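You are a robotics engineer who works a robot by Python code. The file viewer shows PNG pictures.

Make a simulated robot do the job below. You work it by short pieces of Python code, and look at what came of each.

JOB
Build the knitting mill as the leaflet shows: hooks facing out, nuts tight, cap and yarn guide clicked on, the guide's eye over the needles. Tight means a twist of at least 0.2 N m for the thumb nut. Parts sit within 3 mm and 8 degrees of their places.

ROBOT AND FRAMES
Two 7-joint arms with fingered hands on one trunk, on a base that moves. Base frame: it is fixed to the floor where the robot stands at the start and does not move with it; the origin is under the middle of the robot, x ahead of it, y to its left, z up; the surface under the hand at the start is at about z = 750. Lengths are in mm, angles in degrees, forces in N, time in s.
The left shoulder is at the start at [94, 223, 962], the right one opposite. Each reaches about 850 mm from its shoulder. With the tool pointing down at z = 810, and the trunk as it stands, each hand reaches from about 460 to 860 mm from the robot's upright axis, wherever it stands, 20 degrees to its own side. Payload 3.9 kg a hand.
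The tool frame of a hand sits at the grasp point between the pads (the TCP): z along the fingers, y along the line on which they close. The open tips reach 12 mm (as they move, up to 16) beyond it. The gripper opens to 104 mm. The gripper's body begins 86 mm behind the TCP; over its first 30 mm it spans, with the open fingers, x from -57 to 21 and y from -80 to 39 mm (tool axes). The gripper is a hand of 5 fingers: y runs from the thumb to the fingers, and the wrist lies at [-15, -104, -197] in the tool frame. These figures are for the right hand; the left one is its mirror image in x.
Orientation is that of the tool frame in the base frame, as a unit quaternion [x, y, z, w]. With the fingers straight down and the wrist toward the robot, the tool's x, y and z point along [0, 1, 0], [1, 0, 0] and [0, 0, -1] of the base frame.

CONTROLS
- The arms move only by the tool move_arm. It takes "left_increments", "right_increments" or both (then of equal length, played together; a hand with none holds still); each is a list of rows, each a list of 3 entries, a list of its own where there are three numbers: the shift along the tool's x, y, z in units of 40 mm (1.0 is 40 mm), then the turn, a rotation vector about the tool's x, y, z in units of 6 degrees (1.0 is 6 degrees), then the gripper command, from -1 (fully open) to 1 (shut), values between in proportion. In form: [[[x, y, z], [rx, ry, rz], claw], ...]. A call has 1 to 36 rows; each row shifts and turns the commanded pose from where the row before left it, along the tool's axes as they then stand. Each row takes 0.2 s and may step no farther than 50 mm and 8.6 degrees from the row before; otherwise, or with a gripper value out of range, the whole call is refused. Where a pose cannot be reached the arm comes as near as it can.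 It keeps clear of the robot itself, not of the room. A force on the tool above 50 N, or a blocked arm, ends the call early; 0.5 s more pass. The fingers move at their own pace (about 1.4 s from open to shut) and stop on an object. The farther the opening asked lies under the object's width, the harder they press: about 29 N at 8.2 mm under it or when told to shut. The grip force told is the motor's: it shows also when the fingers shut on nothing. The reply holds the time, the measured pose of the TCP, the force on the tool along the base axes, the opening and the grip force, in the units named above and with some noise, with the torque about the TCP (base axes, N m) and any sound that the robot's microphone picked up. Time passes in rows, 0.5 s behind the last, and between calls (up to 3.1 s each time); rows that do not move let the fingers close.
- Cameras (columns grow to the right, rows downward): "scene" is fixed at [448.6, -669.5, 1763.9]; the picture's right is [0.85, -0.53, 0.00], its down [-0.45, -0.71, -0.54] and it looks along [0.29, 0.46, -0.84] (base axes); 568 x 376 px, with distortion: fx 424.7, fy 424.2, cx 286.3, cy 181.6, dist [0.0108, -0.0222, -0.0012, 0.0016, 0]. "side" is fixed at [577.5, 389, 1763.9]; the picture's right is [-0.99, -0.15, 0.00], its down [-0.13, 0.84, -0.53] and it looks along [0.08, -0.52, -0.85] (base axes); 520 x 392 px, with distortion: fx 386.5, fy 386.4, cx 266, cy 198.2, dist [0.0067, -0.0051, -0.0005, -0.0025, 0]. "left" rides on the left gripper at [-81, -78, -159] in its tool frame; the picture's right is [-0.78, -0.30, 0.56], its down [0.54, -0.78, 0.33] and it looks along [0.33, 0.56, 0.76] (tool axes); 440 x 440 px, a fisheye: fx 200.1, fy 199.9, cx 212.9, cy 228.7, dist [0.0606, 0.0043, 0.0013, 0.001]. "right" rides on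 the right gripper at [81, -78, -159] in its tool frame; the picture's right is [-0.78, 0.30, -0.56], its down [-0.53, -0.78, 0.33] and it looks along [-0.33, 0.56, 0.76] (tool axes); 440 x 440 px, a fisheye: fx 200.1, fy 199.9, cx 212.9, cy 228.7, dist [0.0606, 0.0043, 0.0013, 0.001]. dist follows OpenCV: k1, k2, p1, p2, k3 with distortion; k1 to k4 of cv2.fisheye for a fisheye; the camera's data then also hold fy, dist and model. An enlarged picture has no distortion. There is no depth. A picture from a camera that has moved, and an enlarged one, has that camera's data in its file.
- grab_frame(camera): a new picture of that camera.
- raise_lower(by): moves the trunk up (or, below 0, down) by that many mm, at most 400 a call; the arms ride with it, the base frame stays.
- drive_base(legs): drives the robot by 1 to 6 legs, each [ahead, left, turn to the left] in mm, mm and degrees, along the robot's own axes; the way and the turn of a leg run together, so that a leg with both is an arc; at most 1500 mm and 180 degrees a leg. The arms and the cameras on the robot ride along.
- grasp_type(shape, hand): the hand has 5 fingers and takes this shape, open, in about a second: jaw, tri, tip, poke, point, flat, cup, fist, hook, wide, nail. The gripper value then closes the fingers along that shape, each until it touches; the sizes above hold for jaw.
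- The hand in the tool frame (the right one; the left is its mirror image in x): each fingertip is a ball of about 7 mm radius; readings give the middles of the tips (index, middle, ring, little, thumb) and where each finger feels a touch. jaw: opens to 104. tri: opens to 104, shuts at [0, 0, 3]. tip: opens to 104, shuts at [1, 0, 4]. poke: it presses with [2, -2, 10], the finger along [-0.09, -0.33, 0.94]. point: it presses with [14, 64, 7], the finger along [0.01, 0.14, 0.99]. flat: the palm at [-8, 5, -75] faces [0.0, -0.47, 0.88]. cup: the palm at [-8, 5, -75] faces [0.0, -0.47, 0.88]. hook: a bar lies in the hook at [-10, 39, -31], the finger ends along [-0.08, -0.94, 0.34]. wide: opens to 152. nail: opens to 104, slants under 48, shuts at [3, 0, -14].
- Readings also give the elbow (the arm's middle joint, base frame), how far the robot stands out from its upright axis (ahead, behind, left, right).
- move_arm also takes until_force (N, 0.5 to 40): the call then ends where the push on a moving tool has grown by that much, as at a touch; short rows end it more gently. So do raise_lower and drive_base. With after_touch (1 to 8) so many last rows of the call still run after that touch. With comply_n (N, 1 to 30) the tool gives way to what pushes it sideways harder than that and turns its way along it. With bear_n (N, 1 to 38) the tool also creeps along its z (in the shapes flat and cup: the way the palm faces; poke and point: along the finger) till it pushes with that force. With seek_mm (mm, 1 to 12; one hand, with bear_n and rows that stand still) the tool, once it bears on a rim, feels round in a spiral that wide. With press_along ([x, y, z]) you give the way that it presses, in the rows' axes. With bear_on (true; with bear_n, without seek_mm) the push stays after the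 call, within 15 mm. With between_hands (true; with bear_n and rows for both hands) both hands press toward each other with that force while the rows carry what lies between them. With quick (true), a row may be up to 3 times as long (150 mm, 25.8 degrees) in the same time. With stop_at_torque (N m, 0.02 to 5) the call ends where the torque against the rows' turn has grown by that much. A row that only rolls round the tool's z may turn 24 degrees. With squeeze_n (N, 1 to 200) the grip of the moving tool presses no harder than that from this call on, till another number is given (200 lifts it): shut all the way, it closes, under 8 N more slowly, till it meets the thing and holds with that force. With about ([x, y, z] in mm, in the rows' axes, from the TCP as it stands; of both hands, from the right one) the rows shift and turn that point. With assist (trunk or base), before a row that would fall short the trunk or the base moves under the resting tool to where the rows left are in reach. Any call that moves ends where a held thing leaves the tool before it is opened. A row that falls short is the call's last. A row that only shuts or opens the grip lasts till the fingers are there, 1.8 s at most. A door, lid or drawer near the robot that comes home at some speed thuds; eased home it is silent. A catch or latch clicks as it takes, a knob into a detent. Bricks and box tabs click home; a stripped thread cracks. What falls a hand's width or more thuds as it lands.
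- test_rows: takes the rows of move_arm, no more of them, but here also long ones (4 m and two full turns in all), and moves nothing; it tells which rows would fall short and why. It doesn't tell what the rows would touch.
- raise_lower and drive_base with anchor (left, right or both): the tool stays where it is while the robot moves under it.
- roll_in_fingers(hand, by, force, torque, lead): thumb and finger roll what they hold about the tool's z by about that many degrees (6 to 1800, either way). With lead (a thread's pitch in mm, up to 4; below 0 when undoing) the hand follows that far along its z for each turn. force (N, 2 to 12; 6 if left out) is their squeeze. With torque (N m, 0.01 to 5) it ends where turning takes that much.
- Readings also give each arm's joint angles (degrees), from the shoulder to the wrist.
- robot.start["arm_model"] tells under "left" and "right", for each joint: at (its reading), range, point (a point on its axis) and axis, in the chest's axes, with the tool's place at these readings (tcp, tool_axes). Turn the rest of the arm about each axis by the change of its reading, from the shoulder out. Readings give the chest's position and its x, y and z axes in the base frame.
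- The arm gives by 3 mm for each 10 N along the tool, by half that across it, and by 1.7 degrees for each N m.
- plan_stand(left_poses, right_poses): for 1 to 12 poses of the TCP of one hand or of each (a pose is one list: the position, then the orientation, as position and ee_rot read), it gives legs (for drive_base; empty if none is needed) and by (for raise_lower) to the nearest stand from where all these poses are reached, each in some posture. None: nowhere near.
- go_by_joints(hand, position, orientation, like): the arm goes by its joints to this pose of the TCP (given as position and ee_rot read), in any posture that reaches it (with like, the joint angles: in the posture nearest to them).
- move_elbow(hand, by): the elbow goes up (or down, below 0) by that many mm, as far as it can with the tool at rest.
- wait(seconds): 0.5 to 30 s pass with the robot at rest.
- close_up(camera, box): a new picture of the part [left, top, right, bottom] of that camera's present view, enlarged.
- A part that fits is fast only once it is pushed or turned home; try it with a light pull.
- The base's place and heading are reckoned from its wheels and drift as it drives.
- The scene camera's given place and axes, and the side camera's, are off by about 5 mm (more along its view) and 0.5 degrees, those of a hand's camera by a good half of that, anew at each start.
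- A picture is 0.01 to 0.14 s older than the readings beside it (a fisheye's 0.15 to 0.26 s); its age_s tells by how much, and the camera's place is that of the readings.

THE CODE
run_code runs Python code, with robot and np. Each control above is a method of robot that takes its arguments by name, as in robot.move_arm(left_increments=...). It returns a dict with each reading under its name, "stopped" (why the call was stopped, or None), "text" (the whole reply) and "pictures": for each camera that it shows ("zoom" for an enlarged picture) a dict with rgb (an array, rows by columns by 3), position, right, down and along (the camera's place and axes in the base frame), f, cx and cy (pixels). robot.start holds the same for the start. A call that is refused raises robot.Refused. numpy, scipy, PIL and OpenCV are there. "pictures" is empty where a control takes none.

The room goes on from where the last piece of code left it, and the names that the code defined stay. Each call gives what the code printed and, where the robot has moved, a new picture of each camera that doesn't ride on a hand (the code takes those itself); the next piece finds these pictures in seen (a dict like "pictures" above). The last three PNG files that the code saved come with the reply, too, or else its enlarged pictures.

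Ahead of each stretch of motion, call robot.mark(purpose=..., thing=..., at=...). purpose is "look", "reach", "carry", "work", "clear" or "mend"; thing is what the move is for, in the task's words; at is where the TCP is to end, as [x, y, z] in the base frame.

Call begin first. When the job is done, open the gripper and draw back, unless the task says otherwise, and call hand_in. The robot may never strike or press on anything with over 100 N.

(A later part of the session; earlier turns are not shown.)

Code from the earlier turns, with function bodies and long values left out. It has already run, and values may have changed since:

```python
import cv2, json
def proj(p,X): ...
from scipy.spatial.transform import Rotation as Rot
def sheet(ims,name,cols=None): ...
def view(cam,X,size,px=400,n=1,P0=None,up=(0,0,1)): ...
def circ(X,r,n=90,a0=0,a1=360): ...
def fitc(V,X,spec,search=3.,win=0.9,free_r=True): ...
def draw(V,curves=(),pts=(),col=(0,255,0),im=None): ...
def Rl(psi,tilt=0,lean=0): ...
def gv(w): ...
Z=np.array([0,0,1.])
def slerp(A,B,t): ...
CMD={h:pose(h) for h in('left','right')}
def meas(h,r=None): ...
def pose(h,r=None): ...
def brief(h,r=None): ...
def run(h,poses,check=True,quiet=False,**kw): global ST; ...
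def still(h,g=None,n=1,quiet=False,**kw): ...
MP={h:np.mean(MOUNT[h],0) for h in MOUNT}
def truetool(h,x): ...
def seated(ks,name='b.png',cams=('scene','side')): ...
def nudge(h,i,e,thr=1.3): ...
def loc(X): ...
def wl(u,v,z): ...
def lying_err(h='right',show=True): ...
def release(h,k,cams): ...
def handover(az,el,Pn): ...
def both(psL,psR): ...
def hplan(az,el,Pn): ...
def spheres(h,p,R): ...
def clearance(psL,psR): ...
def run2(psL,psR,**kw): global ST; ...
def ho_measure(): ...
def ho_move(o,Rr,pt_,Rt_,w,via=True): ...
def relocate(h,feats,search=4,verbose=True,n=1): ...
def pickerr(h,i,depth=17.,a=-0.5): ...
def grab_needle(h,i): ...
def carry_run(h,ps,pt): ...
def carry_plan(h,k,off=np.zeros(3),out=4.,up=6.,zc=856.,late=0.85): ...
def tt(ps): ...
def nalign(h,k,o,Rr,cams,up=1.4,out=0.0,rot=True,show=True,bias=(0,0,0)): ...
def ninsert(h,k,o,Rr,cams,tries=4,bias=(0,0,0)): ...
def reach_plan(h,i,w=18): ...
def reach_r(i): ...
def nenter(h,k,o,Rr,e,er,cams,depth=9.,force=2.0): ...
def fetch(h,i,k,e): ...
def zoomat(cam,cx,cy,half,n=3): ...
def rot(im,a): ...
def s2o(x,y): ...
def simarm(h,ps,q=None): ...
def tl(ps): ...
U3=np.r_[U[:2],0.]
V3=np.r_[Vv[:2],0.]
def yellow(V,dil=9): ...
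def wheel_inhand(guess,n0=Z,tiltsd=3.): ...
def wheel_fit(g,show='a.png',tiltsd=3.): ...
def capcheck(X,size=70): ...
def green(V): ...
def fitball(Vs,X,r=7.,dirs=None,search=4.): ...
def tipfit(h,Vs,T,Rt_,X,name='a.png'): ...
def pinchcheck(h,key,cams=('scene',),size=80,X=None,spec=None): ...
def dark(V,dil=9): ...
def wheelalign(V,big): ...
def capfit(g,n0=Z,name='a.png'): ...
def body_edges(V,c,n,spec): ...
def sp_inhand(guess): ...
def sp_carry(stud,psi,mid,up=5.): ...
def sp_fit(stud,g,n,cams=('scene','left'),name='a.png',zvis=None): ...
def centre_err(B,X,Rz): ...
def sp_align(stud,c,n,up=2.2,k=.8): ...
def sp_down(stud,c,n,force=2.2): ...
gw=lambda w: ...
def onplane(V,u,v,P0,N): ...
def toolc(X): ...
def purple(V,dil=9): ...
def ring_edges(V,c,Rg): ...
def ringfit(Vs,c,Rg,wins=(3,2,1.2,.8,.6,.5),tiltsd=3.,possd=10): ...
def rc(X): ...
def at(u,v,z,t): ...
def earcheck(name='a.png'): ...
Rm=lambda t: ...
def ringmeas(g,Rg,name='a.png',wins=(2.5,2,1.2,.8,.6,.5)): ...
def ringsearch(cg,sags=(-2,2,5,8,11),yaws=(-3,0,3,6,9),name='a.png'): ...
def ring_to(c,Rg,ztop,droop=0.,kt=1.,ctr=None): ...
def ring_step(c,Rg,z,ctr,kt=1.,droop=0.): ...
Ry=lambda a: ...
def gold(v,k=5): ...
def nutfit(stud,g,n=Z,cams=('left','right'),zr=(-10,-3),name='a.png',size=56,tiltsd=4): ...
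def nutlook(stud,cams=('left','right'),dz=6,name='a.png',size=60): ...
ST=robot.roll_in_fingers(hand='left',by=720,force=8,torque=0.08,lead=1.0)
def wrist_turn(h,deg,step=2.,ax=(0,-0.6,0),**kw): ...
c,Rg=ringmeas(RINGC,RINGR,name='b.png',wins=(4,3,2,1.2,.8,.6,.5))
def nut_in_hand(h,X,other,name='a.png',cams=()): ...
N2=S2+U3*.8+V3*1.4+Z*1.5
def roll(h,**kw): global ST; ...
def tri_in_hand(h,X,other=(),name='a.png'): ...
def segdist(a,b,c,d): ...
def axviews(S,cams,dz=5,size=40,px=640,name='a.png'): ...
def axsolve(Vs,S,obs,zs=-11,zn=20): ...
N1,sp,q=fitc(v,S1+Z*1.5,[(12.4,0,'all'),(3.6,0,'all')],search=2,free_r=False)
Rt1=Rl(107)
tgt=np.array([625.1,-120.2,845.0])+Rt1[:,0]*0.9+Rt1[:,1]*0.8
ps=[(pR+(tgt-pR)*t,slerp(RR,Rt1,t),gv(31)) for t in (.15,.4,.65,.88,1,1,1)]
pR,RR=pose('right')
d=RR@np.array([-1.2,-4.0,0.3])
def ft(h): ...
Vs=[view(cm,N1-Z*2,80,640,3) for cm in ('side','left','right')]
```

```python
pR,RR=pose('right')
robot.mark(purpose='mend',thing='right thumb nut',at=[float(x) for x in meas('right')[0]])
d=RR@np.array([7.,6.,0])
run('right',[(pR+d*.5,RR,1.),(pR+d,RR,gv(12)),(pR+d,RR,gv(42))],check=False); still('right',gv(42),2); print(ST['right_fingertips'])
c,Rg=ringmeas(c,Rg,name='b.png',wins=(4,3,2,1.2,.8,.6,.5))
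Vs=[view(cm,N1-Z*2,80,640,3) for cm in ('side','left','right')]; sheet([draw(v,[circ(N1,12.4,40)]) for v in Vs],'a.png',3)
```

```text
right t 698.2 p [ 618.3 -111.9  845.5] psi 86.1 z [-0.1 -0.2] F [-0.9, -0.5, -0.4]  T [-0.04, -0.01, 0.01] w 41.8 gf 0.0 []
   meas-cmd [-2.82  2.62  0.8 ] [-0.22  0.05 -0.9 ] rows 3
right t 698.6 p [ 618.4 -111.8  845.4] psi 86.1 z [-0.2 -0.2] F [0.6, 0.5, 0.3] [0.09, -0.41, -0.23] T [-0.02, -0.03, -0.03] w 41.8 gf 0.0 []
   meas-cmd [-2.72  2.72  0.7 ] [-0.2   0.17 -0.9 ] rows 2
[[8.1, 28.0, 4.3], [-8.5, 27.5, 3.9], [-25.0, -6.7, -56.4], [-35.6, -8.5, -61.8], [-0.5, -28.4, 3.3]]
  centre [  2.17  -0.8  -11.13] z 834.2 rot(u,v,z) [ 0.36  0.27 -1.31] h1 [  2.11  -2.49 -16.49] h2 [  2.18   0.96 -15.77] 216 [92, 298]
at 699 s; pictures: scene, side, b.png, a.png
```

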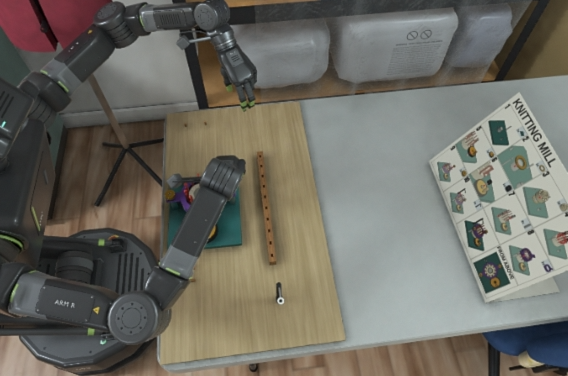

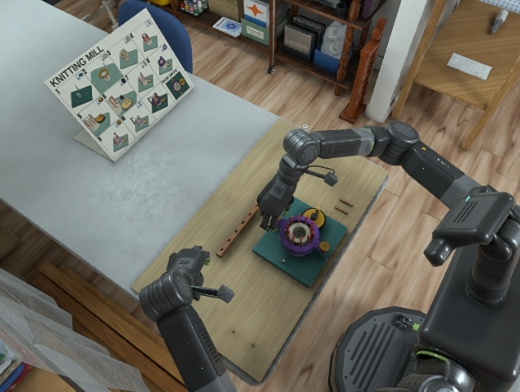

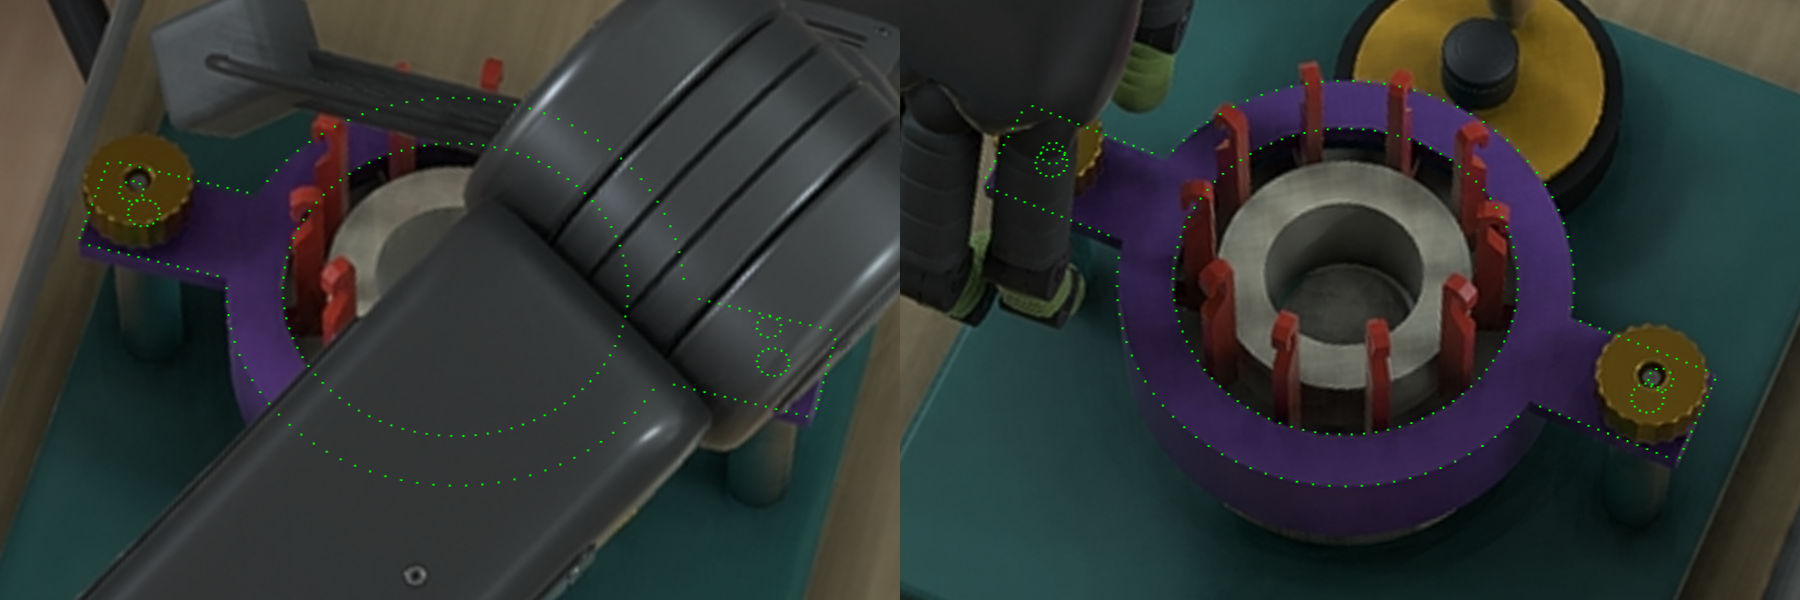

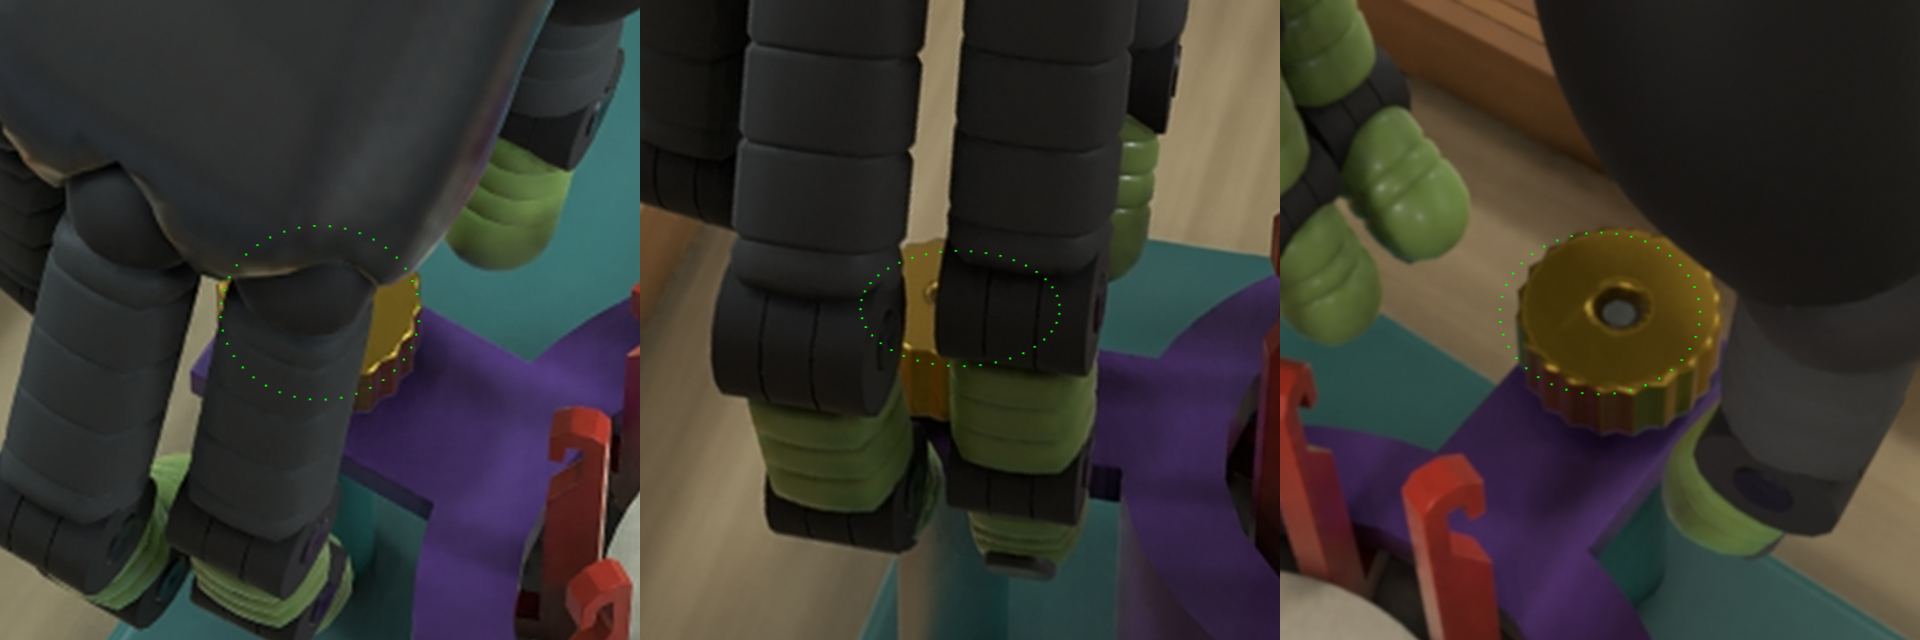

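```python
N1=N1+U3*1.4-V3*1.9
V=view('right',N1,80,800,3); Xf,sp,q=fitc(V,N1,[(12.4,0,'all'),(3.6,0,'all')],search=3,free_r=False); pt_,Rt_=truetool('right',np.zeros(6)); nt=Rt_.T@(Xf-pt_); print('nut in camera-tool frame',nt,q)
NT0=np.array([0.4,2.6])   # where the nut should lie in that frame for an even grip
pR,RR=pose('right'); Rm_=meas('right')[1]; Rt1=RR@Rot.from_rotvec([0,0,np.radians(-20)]).as_matrix()
A=pR+RR@np.r_[nt[:2],0]; tgt=A-Rt1@np.r_[NT0,0]
robot.mark(purpose='mend',thing='right thumb nut',at=[float(x) for x in tgt])
ps=[(pR+(tgt-pR)*min(1,t*1.2),slerp(RR,Rt1,t),gv(w)) for t,w in ((.2,42),(.5,40),(.8,36),(1,32),(1,31),(1,31),(1,31))]
run('right',ps,check=False)
e=tri_in_hand('right',N1,('left',))
def nut_tool(h,X):
    V=view(h,X,70,800,3); Xf,sp,q=fitc(V,X,[(3.6,0,'all')],search=4,free_r=False); pt_,Rt_=truetool(h,np.zeros(6)); return Rt_.T@(Xf-pt_),V
print(nut_tool('right',N1)[0])
```

```text
nut in camera-tool frame [-9.31 -4.63 -0.69] 0.33179649840238024
right t 700.5 p [ 626.4 -122.6  846.3] psi 106.2 z [-0.2  0.1] F [0.0, 0.2, -0.8] [-0.12, -0.25, 0.19] T [0.01, 0.0, -0.04] w 31.7 gf 0.1 []
   meas-cmd [-0.85  2.98  1.6 ] [ 0.13  0.22 -0.79] rows 7
  tip 0 [ 8.25 21.77  5.32] vs model [0.51 2.12 0.14]
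  tip 1 [-9.34 22.69  5.25] vs model [-0.38  1.45 -0.32]
  tip 4 [ -0.31 -25.03   4.57] vs model [-0.75  0.23 -0.11]
  nut seen [ 1.79 -2.19  0.  ] gaps [3.8 5.  4.5] centre err [-0.43  0.1   5.32]
[ 0.34  1.77 -1.58]
at 701 s; pictures: scene, side, a.png
```

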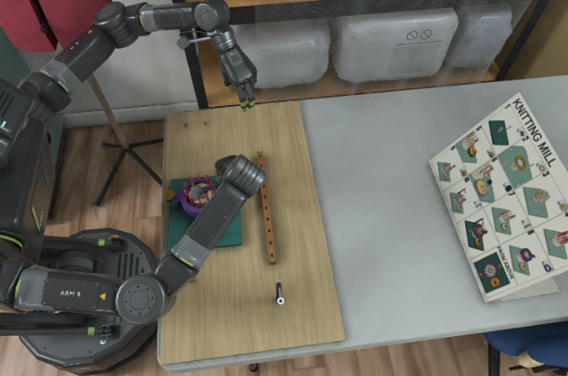

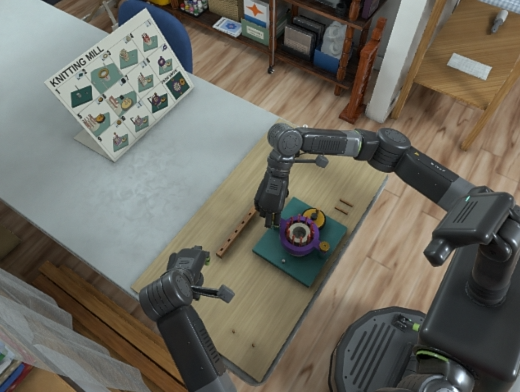

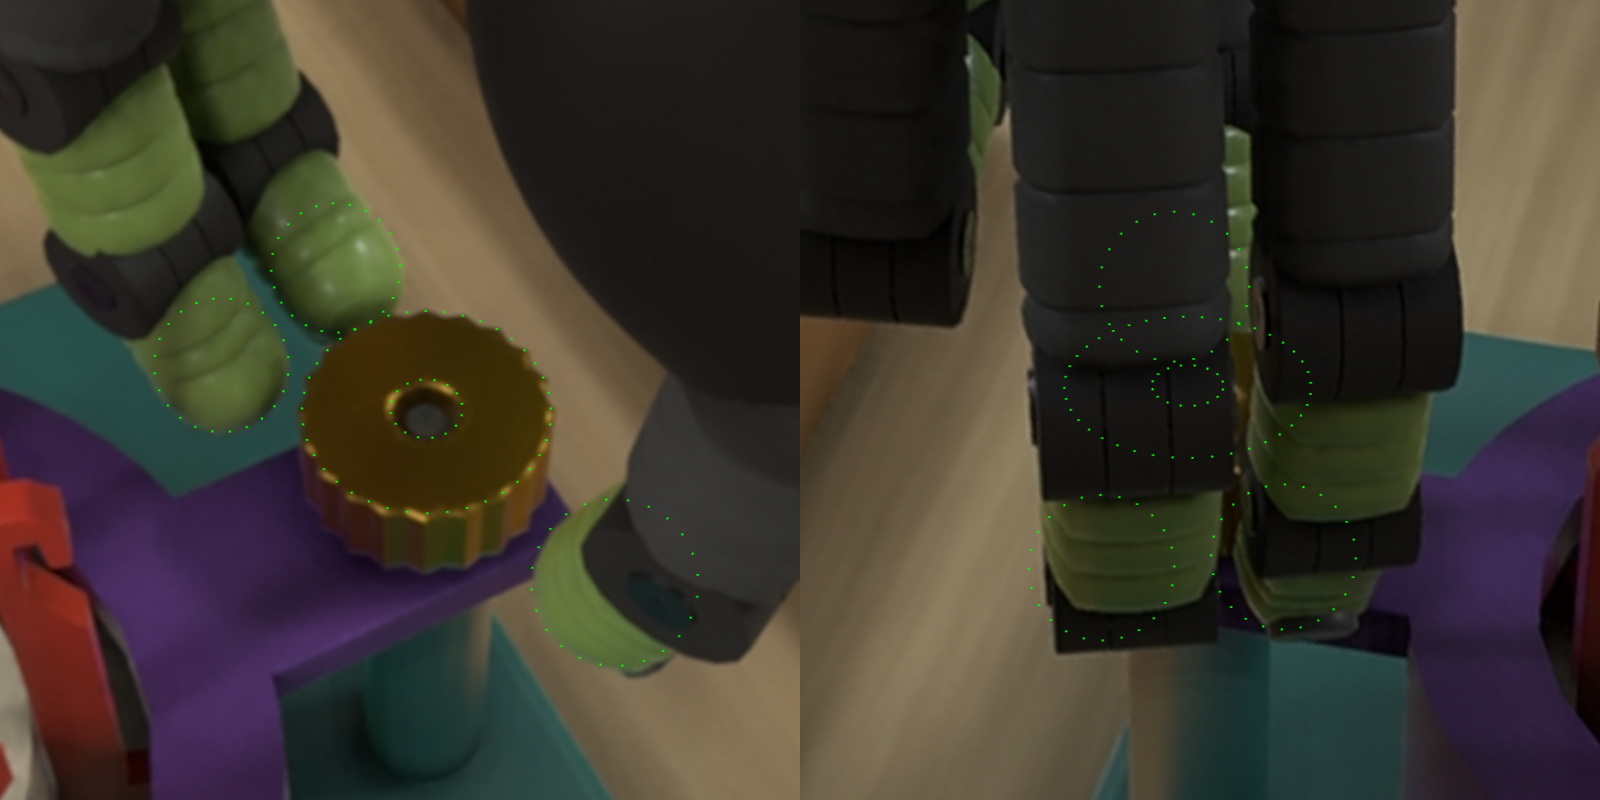

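```python
def nut_xy(h,X,zt=-1.6):
    V=view(h,X,70,700,2); Xf,sp,q=fitc(V,X,[(3.6,0,'all')],search=4.5,free_r=False); pt_,Rt_=truetool(h,np.zeros(6))
    d=Rt_.T@(Xf-V['position']); o=MP[h]; P=o+d*(zt-o[2])/d[2]; return P[:2],draw(V,[circ(Xf,3.6,12)])
robot.mark(purpose='work',thing='right thumb nut',at=[float(x) for x in meas('right')[0]])
n0,im=nut_xy('right',N1); ims=[im]; print('open',n0)
still('right',1.0,1,squeeze_n=29,quiet=True); still('right',1.0,1); n1,im=nut_xy('right',N1); ims.append(im); print('closed',n1,ft('right'),ST['right_fingertips'])
def turn_step(h,deg,dx,ax,**kw):
    p,R=pose(h); A=p+R@np.array(ax); n=int(np.ceil(deg/1.8)); ps=[]
    for i in range(1,n+1):
        Rn_=R@Rot.from_rotvec([0,0,np.radians(deg*i/n)]).as_matrix(); ps.append((A+Rn_[:,0]*dx*i/n-Rn_@np.array(ax),Rn_,1.))
    run(h,ps,check=False,quiet=True,**kw)
for k in range(3):
    fx=ft('right')[0]
    if abs(fx)>5.2 or abs(n1[0]-n0[0])>2.2: print('drift: stop'); break
    dx=float(np.clip((n1[0]-n0[0])*.8,-1,1.2))
    turn_step('right',7.2,dx,(0,1.5,0),stop_at_torque=0.3); n1,im=nut_xy('right',N1); ims.append(im)
    print(k,'dx %.1f'%dx,'nut',n1,'F',ft('right'),'T',ST['right_wrist_torque'][2],[ST['right_fingertips'][i] for i in(0,1,4)],ST['stopped'])
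    if ST['right_wrist_torque'][2]>=0.28: break
brief('right'); sheet([cv2.resize(i,(600,600)) for i in ims],'a.png',3)
```

```text
open [-2.2   0.57]
right t 702.6 p [ 626.9 -122.5  845.9] psi 106.1 z [-0.1  0.1] F [2.6, 1.6, 0.7] [1.81, 0.71, 0.02] T [0.03, 0.0, -0.05] w 15.8 gf 29.4 ['right_touch: [[7.0, 12.4, 4.4], [-5.5, 12.5, 4.2], -, -, [-0.4, -11.8, 2.3]]']
   meas-cmd [-0.35  3.08  1.2 ] [ 0.12  0.11 -0.9 ] rows 1
closed [-1.83  0.38] [-2.33  1.97 -0.7 ] [[7.9, 16.4, 3.8], [-8.9, 15.9, 3.6], [-24.8, -4.9, -64.8], [-35.4, -5.5, -70.2], [0.6, -15.0, 1.8]]
0 dx 0.3 nut [-2.56  0.56] F [-0.73  3.32 -0.59] T 0.01 [[7.4, 15.2, 4.9], [-8.9, 15.9, 3.6], [-1.0, -14.9, 2.2]] None
1 dx -0.3 nut [-3.09  0.82] F [1.73 0.25 0.3 ] T 0.08 [[10.1, 14.2, 2.4], [-7.8, 16.3, 4.3], [-2.8, -14.9, 1.7]] None
2 dx -0.7 nut [ 0.63 -0.84] F [-4.2   3.34 -0.28] T 0.04 [[6.9, 17.3, 4.7], [-7.2, 15.0, 4.3], [-2.3, -14.7, 2.0]] None
right t 706.4 p [ 626.8 -123.4  845.2] psi 84.8 z [0.3 0.1] F [5.3, 0.8, 0.3]  T [0.07, -0.03, 0.04] w 14.6 gf 29.0 ['right_touch: [[6.2, 13.4, 3.6], [-5.1, 12.5, 3.9], -, -, [-1.8, -10.7, 2.6]]']
at 706 s; pictures: scene, side, a.png
```

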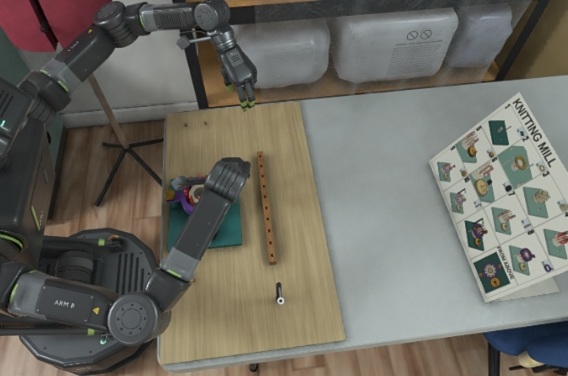

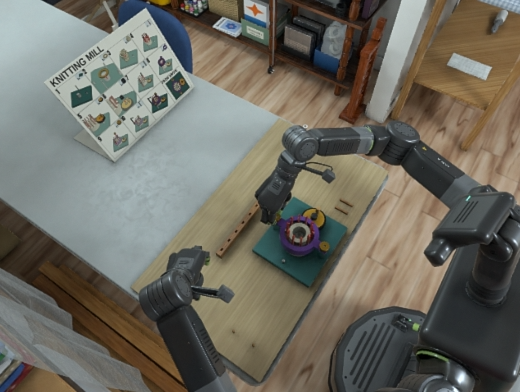

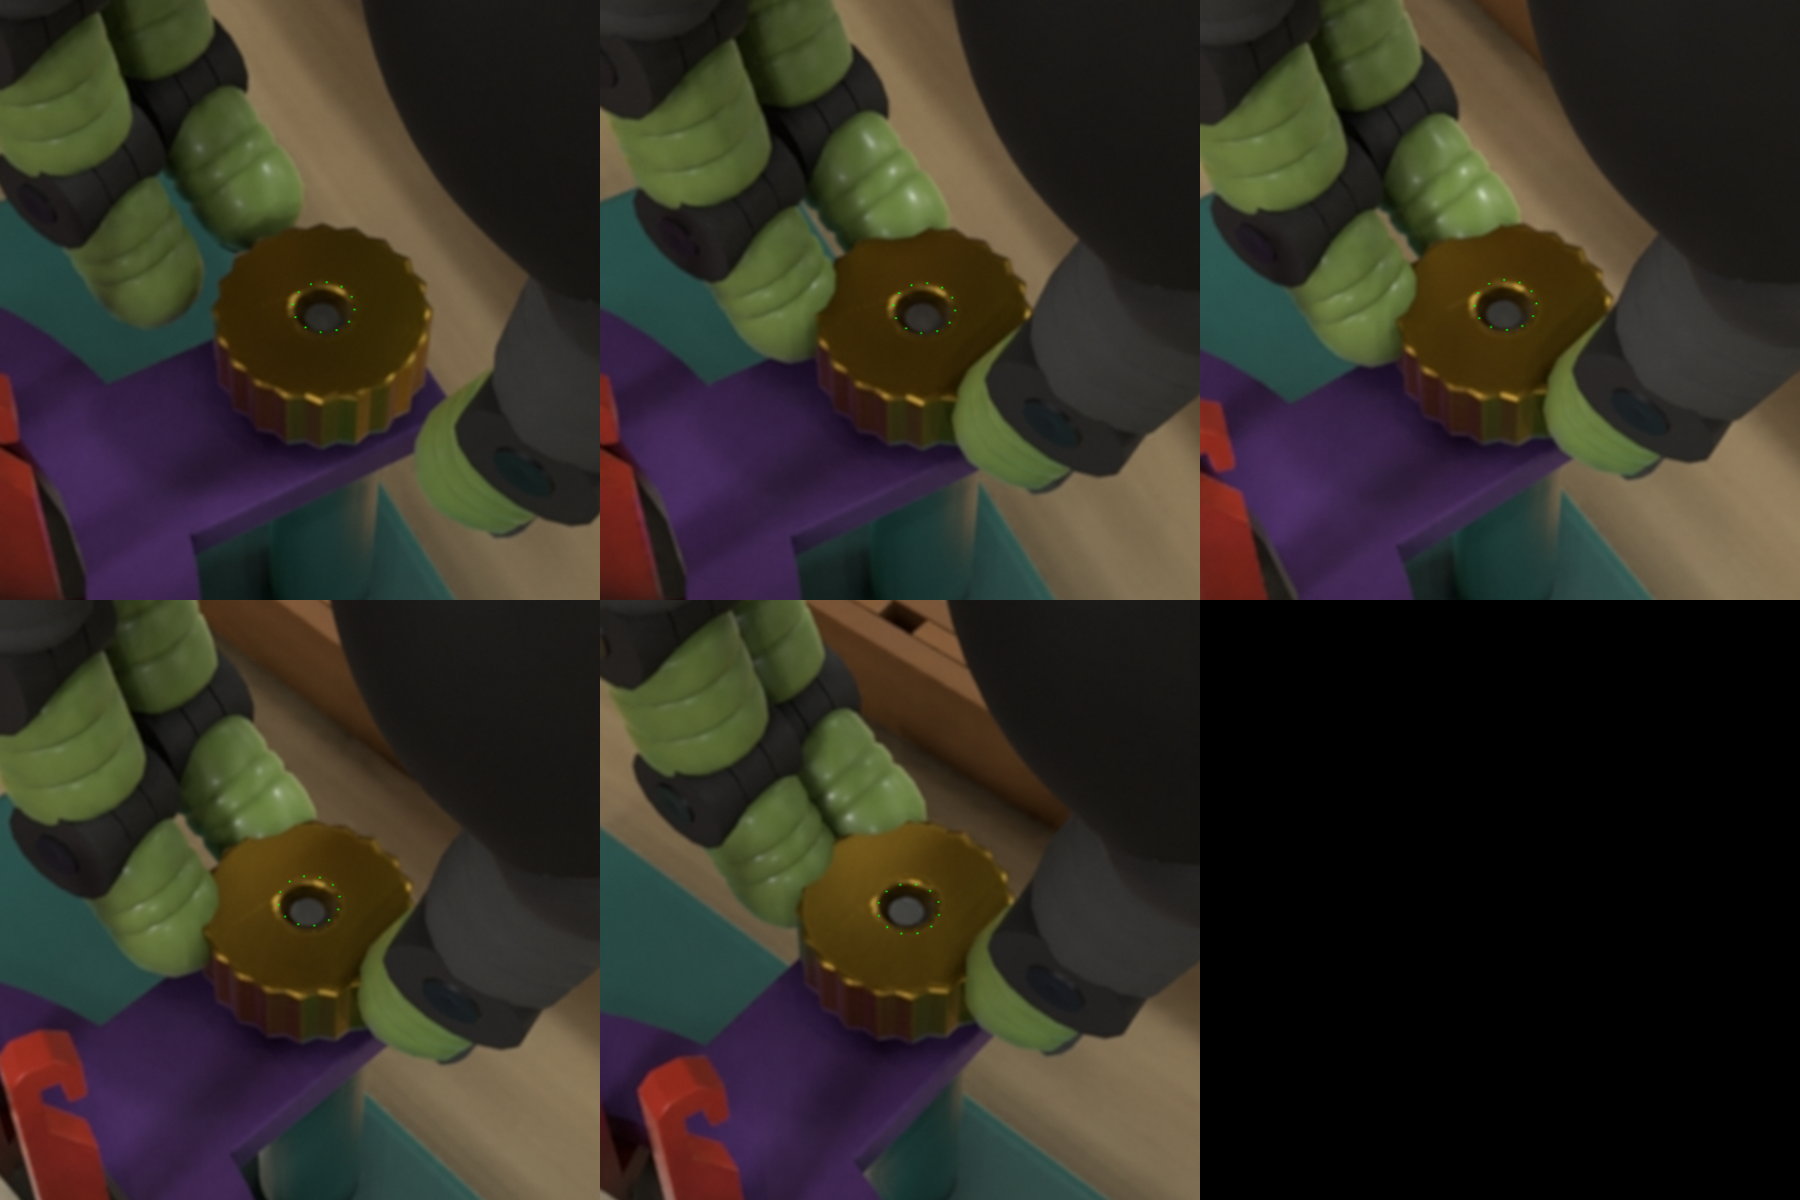

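```python
r_=robot.grab_frame(camera='right'); print([k for k in r_.keys()])
Ts=[]
for i in range(6):
    r_=robot.grab_frame(camera='right')
    if 'right_wrist_torque' in r_: Ts.append(r_['right_wrist_torque']+r_['right_wrist_force'])
print(np.array(Ts))
def topview(cm,X,size=34,px=680,n=4):
    v=view(cm,X,size*1.3,900,n); g=(np.arange(px)-px/2)*size/px; P=X+(-g[:,None,None])*U3+(-g[None,:,None])*V3
    uv=proj(v,P.reshape(-1,3)).reshape(px,px,2).astype(np.float32); im=cv2.remap(v['rgb'],uv[...,0],uv[...,1],cv2.INTER_LINEAR).astype(float)
    m=im[px//4:3*px//4,px//4:3*px//4].mean(); return np.clip(im*110/m,0,255).astype(np.uint8)
N2n=N2+U3*1.5
sheet([topview('right',N1),topview('side',N1),topview('side',N2n)],'a.png',3)
```

```text
['stopped', 'text', 'taken', 'pictures']
[]
at 706 s; pictures: none, as the robot has not moved
```

```python
for i in range(4):
    ST=robot.wait(seconds=0.5); print(ST['right_wrist_torque'],ST['right_wrist_force'],ST['right_touch'] if 'right_touch' in ST else '')
sheet([topview('right',N1,px=600),topview('side',N1,px=600),topview('side',N2n,px=600)],'a.png',3)
Vs=[view('left',N1-Z*8,60,900,4),view('side',N2n-Z*8,60,900,4)]; sheet([np.clip(255*(v['rgb']/255.)**.7,0,255).astype(np.uint8) for v in Vs],'b.png',2)
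```

```text
[0.06, -0.06, 0.04] [6.3, 1.4, -0.6] [[6.5, 12.7, 3.1], [-6.2, 11.8, 3.3], None, None, [-1.4, -10.9, 1.6]]
[0.06, -0.03, 0.05] [6.6, 0.2, -0.8] [[7.4, 12.8, 4.0], [-5.6, 11.0, 3.7], None, None, [0.1, -11.4, 1.8]]
[0.05, -0.05, 0.04] [5.9, 0.1, -0.6] [[6.1, 13.0, 4.3], [-5.8, 10.4, 3.9], None, None, [0.3, -11.0, 2.1]]
[0.08, -0.03, 0.13] [6.8, -0.1, 0.0] [[7.4, 13.4, 3.9], [-6.3, 11.4, 4.2], None, None, [-0.5, -11.4, 1.9]]
at 708 s; pictures: scene, side, a.png, b.png
```

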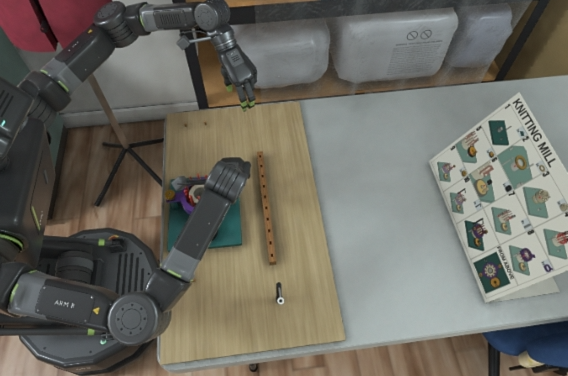

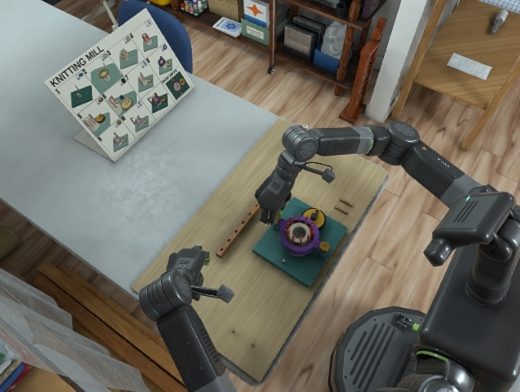

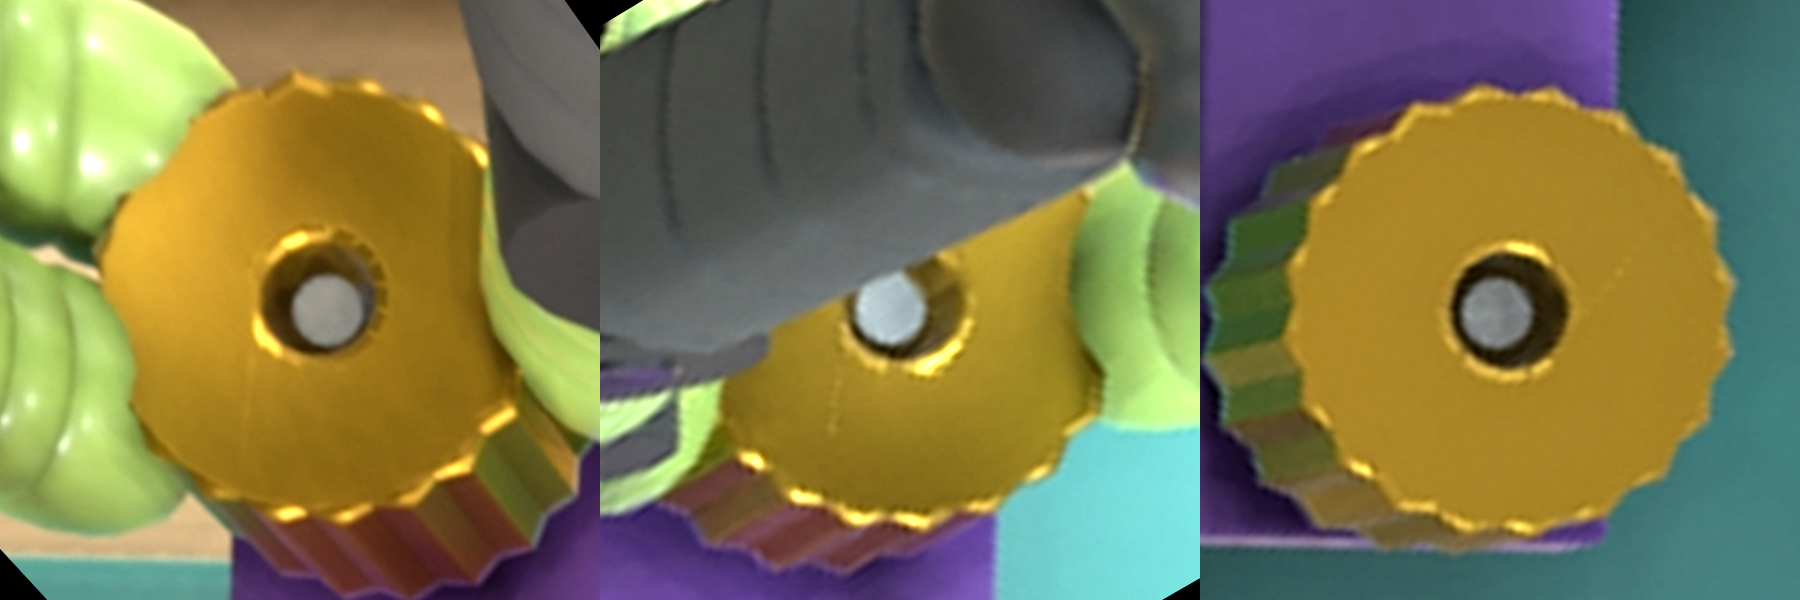

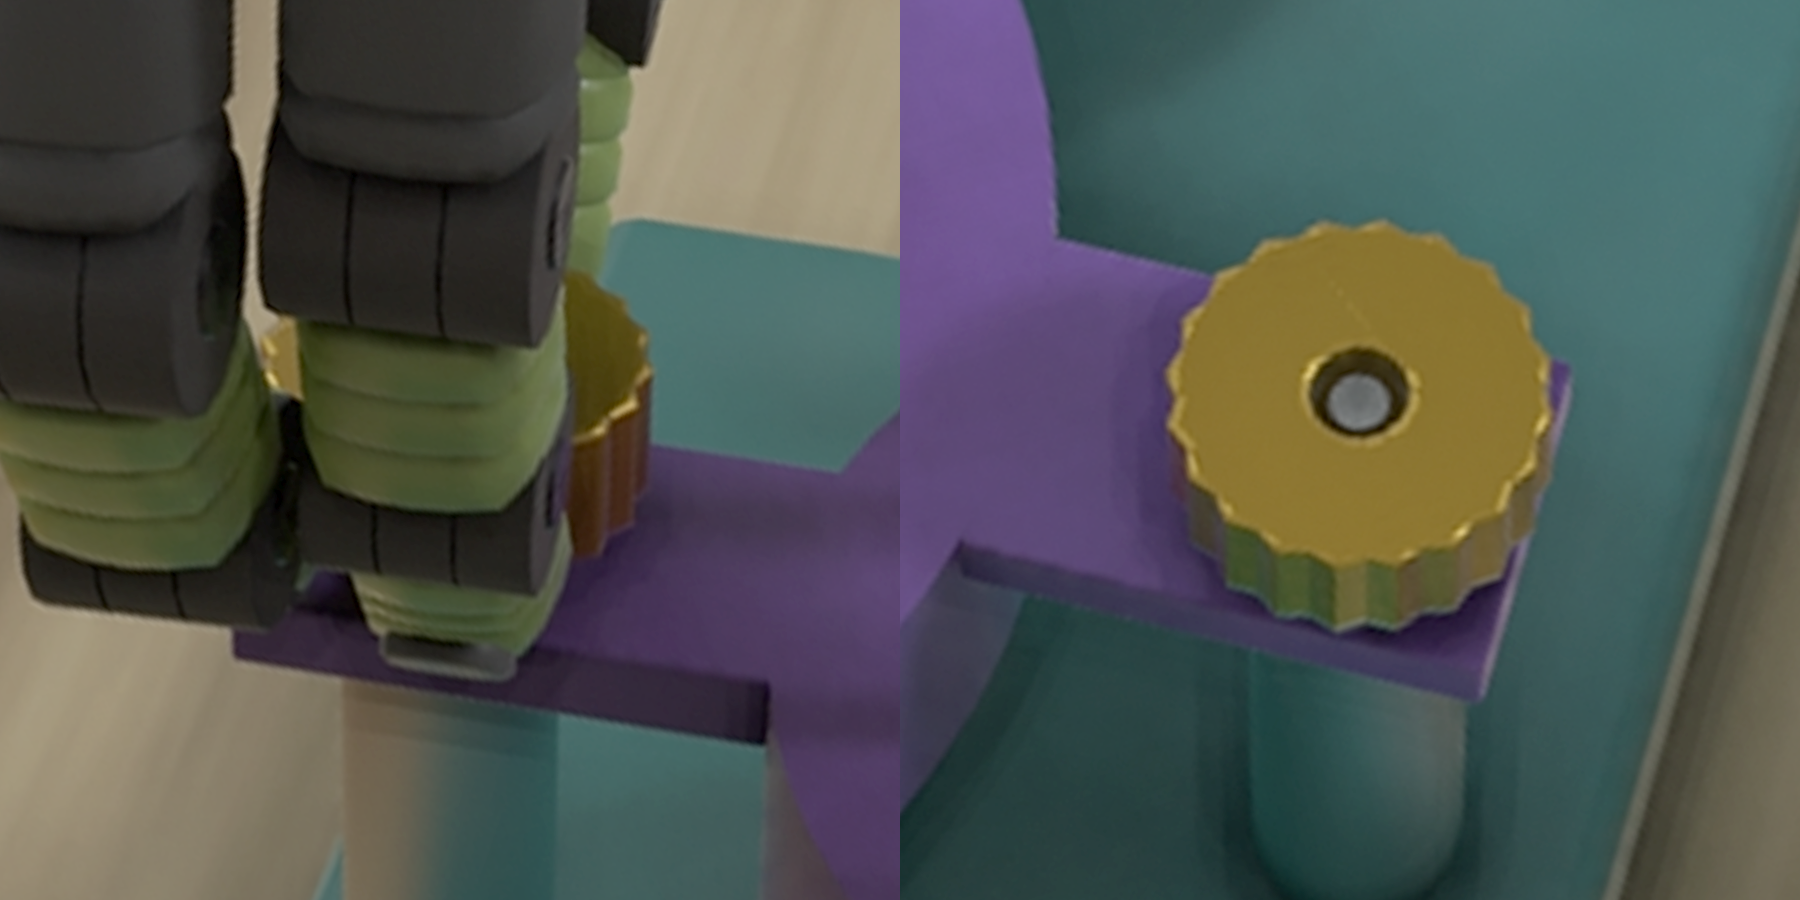

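```python
ims=[]
for k in range(3):
    turn_step('right',7.2,0.,(2,1.5,0),stop_at_torque=0.25); n1,im=nut_xy('right',N1); ims.append(topview('right',N1,px=600))
    print(k,'nut',n1,'F',ft('right'),'T',ST['right_wrist_torque'][2],[ST['right_fingertips'][i] for i in(0,1,4)],ST['stopped'])
    if ST['right_wrist_torque'][2]>=0.28 or np.linalg.norm(ft('right')[:2])>8.2: break
brief('right'); sheet(ims,'a.png',3)
```

```text
0 nut [ 2.56 -0.14] F [-8.95  6.58 -0.67] T 0.21 [[5.0, 18.5, 4.2], [-8.0, 12.9, 2.8], [0.1, -13.6, 2.4]] None
right t 709.8 p [ 627.5 -124.8  846. ] psi 77.4 z [0.2 0.2] F [11.1, -0.2, 0.7]  T [0.06, -0.05, 0.21] w 14.5 gf 29.2 ['right_touch: [[4.0, 14.8, 4.2], [-4.3, 10.2, 2.8], -, -, [1.1, -9.6, 1.7]]']
at 710 s; pictures: scene, side, a.png
```

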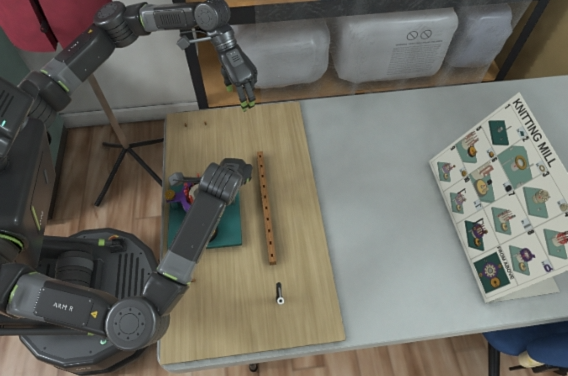

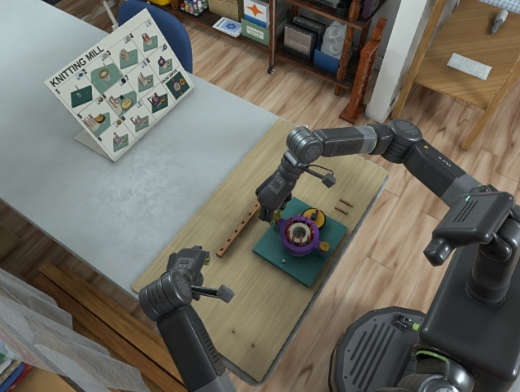

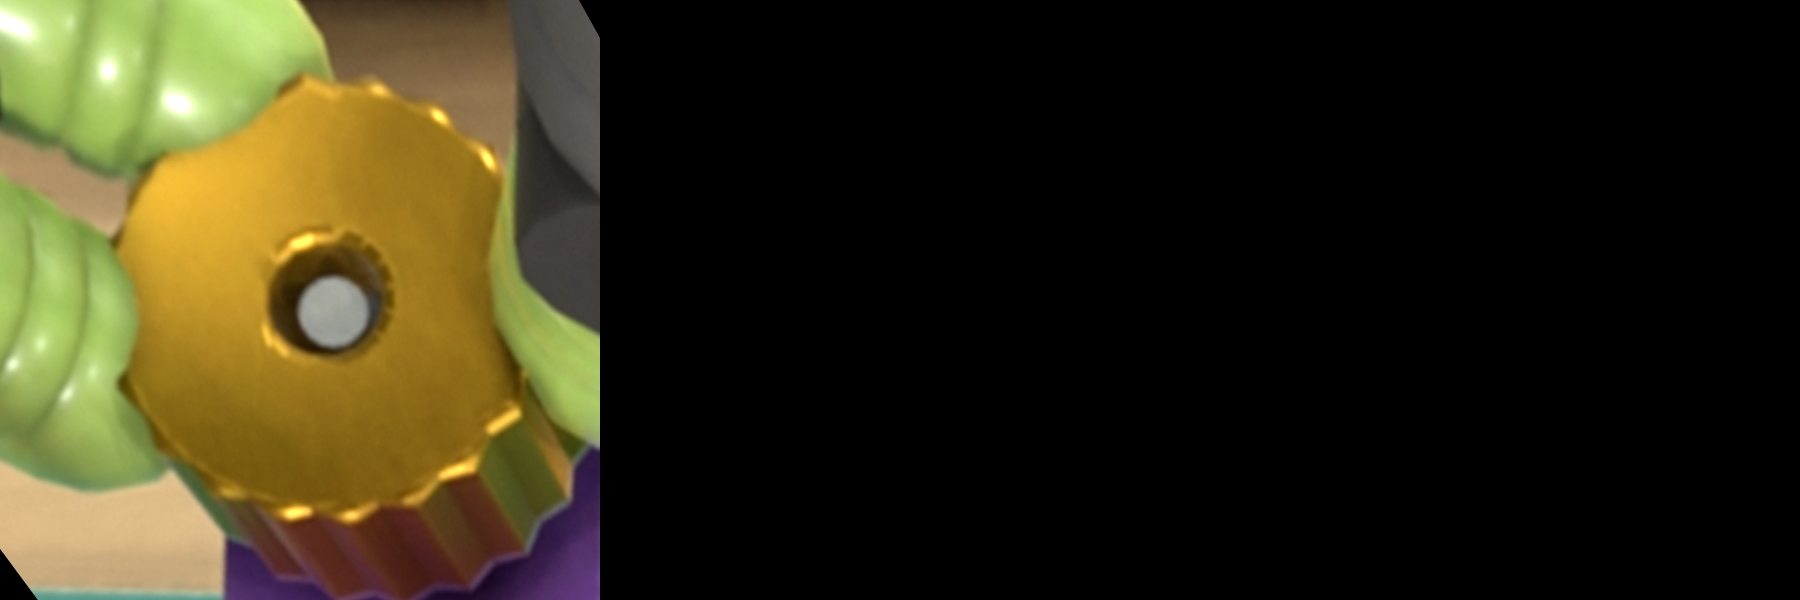

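```python
out=[]
for i in range(5):
    ST=robot.wait(seconds=0.5); Rm_=meas('right')[1]; Fw=np.array(ST['right_wrist_force']); T_=np.array(ST['right_wrist_torque'])
    tips=np.array([ST['right_fingertips'][j] for j in (0,1,4)])[:,:2]
    from scipy.optimize import least_squares
    cc=least_squares(lambda x:np.linalg.norm(tips-x[:2],axis=1)-x[2]-np.array([0,0,.5]),[2,2,16]).x
    r=Rm_@np.r_[cc[:2],3.5]/1000; out.append(T_[2]-np.cross(r,Fw)[2]); print(T_,Fw,cc,'about nut axis %.3f'%out[-1])
print(np.mean(out))
```

```text
[ 0.02 -0.06  0.11] [12.3 -5.6  0.1] [ 3.25  3.63 14.55] about nut axis 0.168
[ 0.05 -0.05 -0.2 ] [12.5 -7.2  1.2] [ 6.03  3.71 15.85] about nut axis -0.134
[ 0.09 -0.08 -0.1 ] [11.5 -7.3  0.3] [ 2.18  5.16 13.41] about nut axis -0.027
[ 0.06 -0.05 -0.17] [19.1 -3.5  0.9] [ 3.83  3.61 14.43] about nut axis -0.073
[-0.05 -0.14 -0.13] [20.1  0.7  5.2] [-2.21 10.2   8.71] about nut axis -0.001
-0.01363049911927002
at 712 s; pictures: scene, side
```

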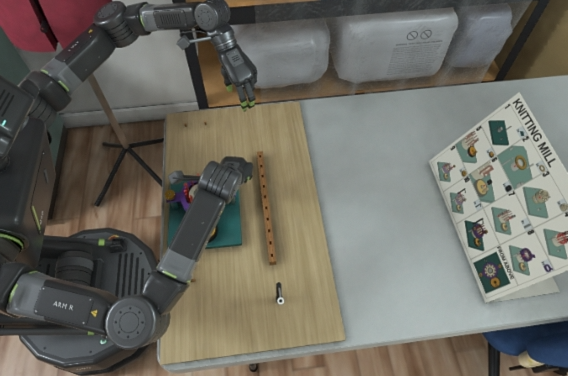

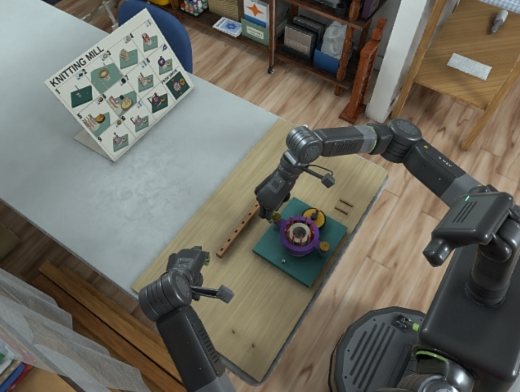

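```python
pR,RR=pose('right'); Fw=np.array(ST['right_wrist_force']); d=Fw*[1,1,0]/np.linalg.norm(Fw[:2])*8; print(ST['right_fingertips'],meas('right')[0]-pR)
robot.mark(purpose='mend',thing='right thumb nut',at=[float(x) for x in pR+d])
run('right',[(pR+d*.6,RR,gv(10)),(pR+d,RR,gv(20)),(pR+d,RR,gv(42))],check=False); still('right',gv(42),2); print(ST['right_fingertips'])
c,Rg=ringmeas(c,Rg,name='b.png',wins=(6,5,4,3,2,1.2,.8,.6,.5))
N1=c-Rg[:,0]*75.3; N1[2]=846.8
sheet([topview('right',N1,px=600),topview('side',N1,px=600),topview('left',N1,px=600)],'a.png',3)
```

```text
[[4.1, 16.2, 5.7], [-9.2, 5.0, 3.3], [-25.3, -4.7, -65.8], [-37.3, -6.4, -71.7], [-6.6, 2.1, -2.6]] [4.48 2.19 6.2 ]
right t 714.0 p [ 631.  -124.3  847.2] psi 77.4 z [-0.1 -0.2] F [0.4, -0.4, -0.3]  T [0.0, -0.01, 0.05] w 43.2 gf 0.0 []
   meas-cmd [-4.02  1.31  2.5 ] [-0.22  0.07 -0.84] rows 3
right t 714.4 p [ 631.  -124.1  847.2] psi 77.4 z [-0.1 -0.2] F [0.3, -0.1, -0.1] [0.04, 0.24, 0.04] T [-0.01, -0.01, 0.04] w 43.7 gf 0.2 []
   meas-cmd [-4.02  1.51  2.5 ] [-0.22  0.07 -0.84] rows 2
[[8.9, 27.7, 3.8], [-8.6, 27.7, 3.9], [-25.0, -7.5, -54.7], [-36.4, -8.1, -61.8], [0.5, -29.4, 3.4]]
  centre [  2.04  -0.89 -11.27] z 834.1 rot(u,v,z) [ 0.33  0.31 -1.32] h1 [  1.98  -2.59 -16.68] h2 [  2.04   0.88 -15.86] 225 [101, 317]
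at 714 s; pictures: scene, side, b.png, a.png
```

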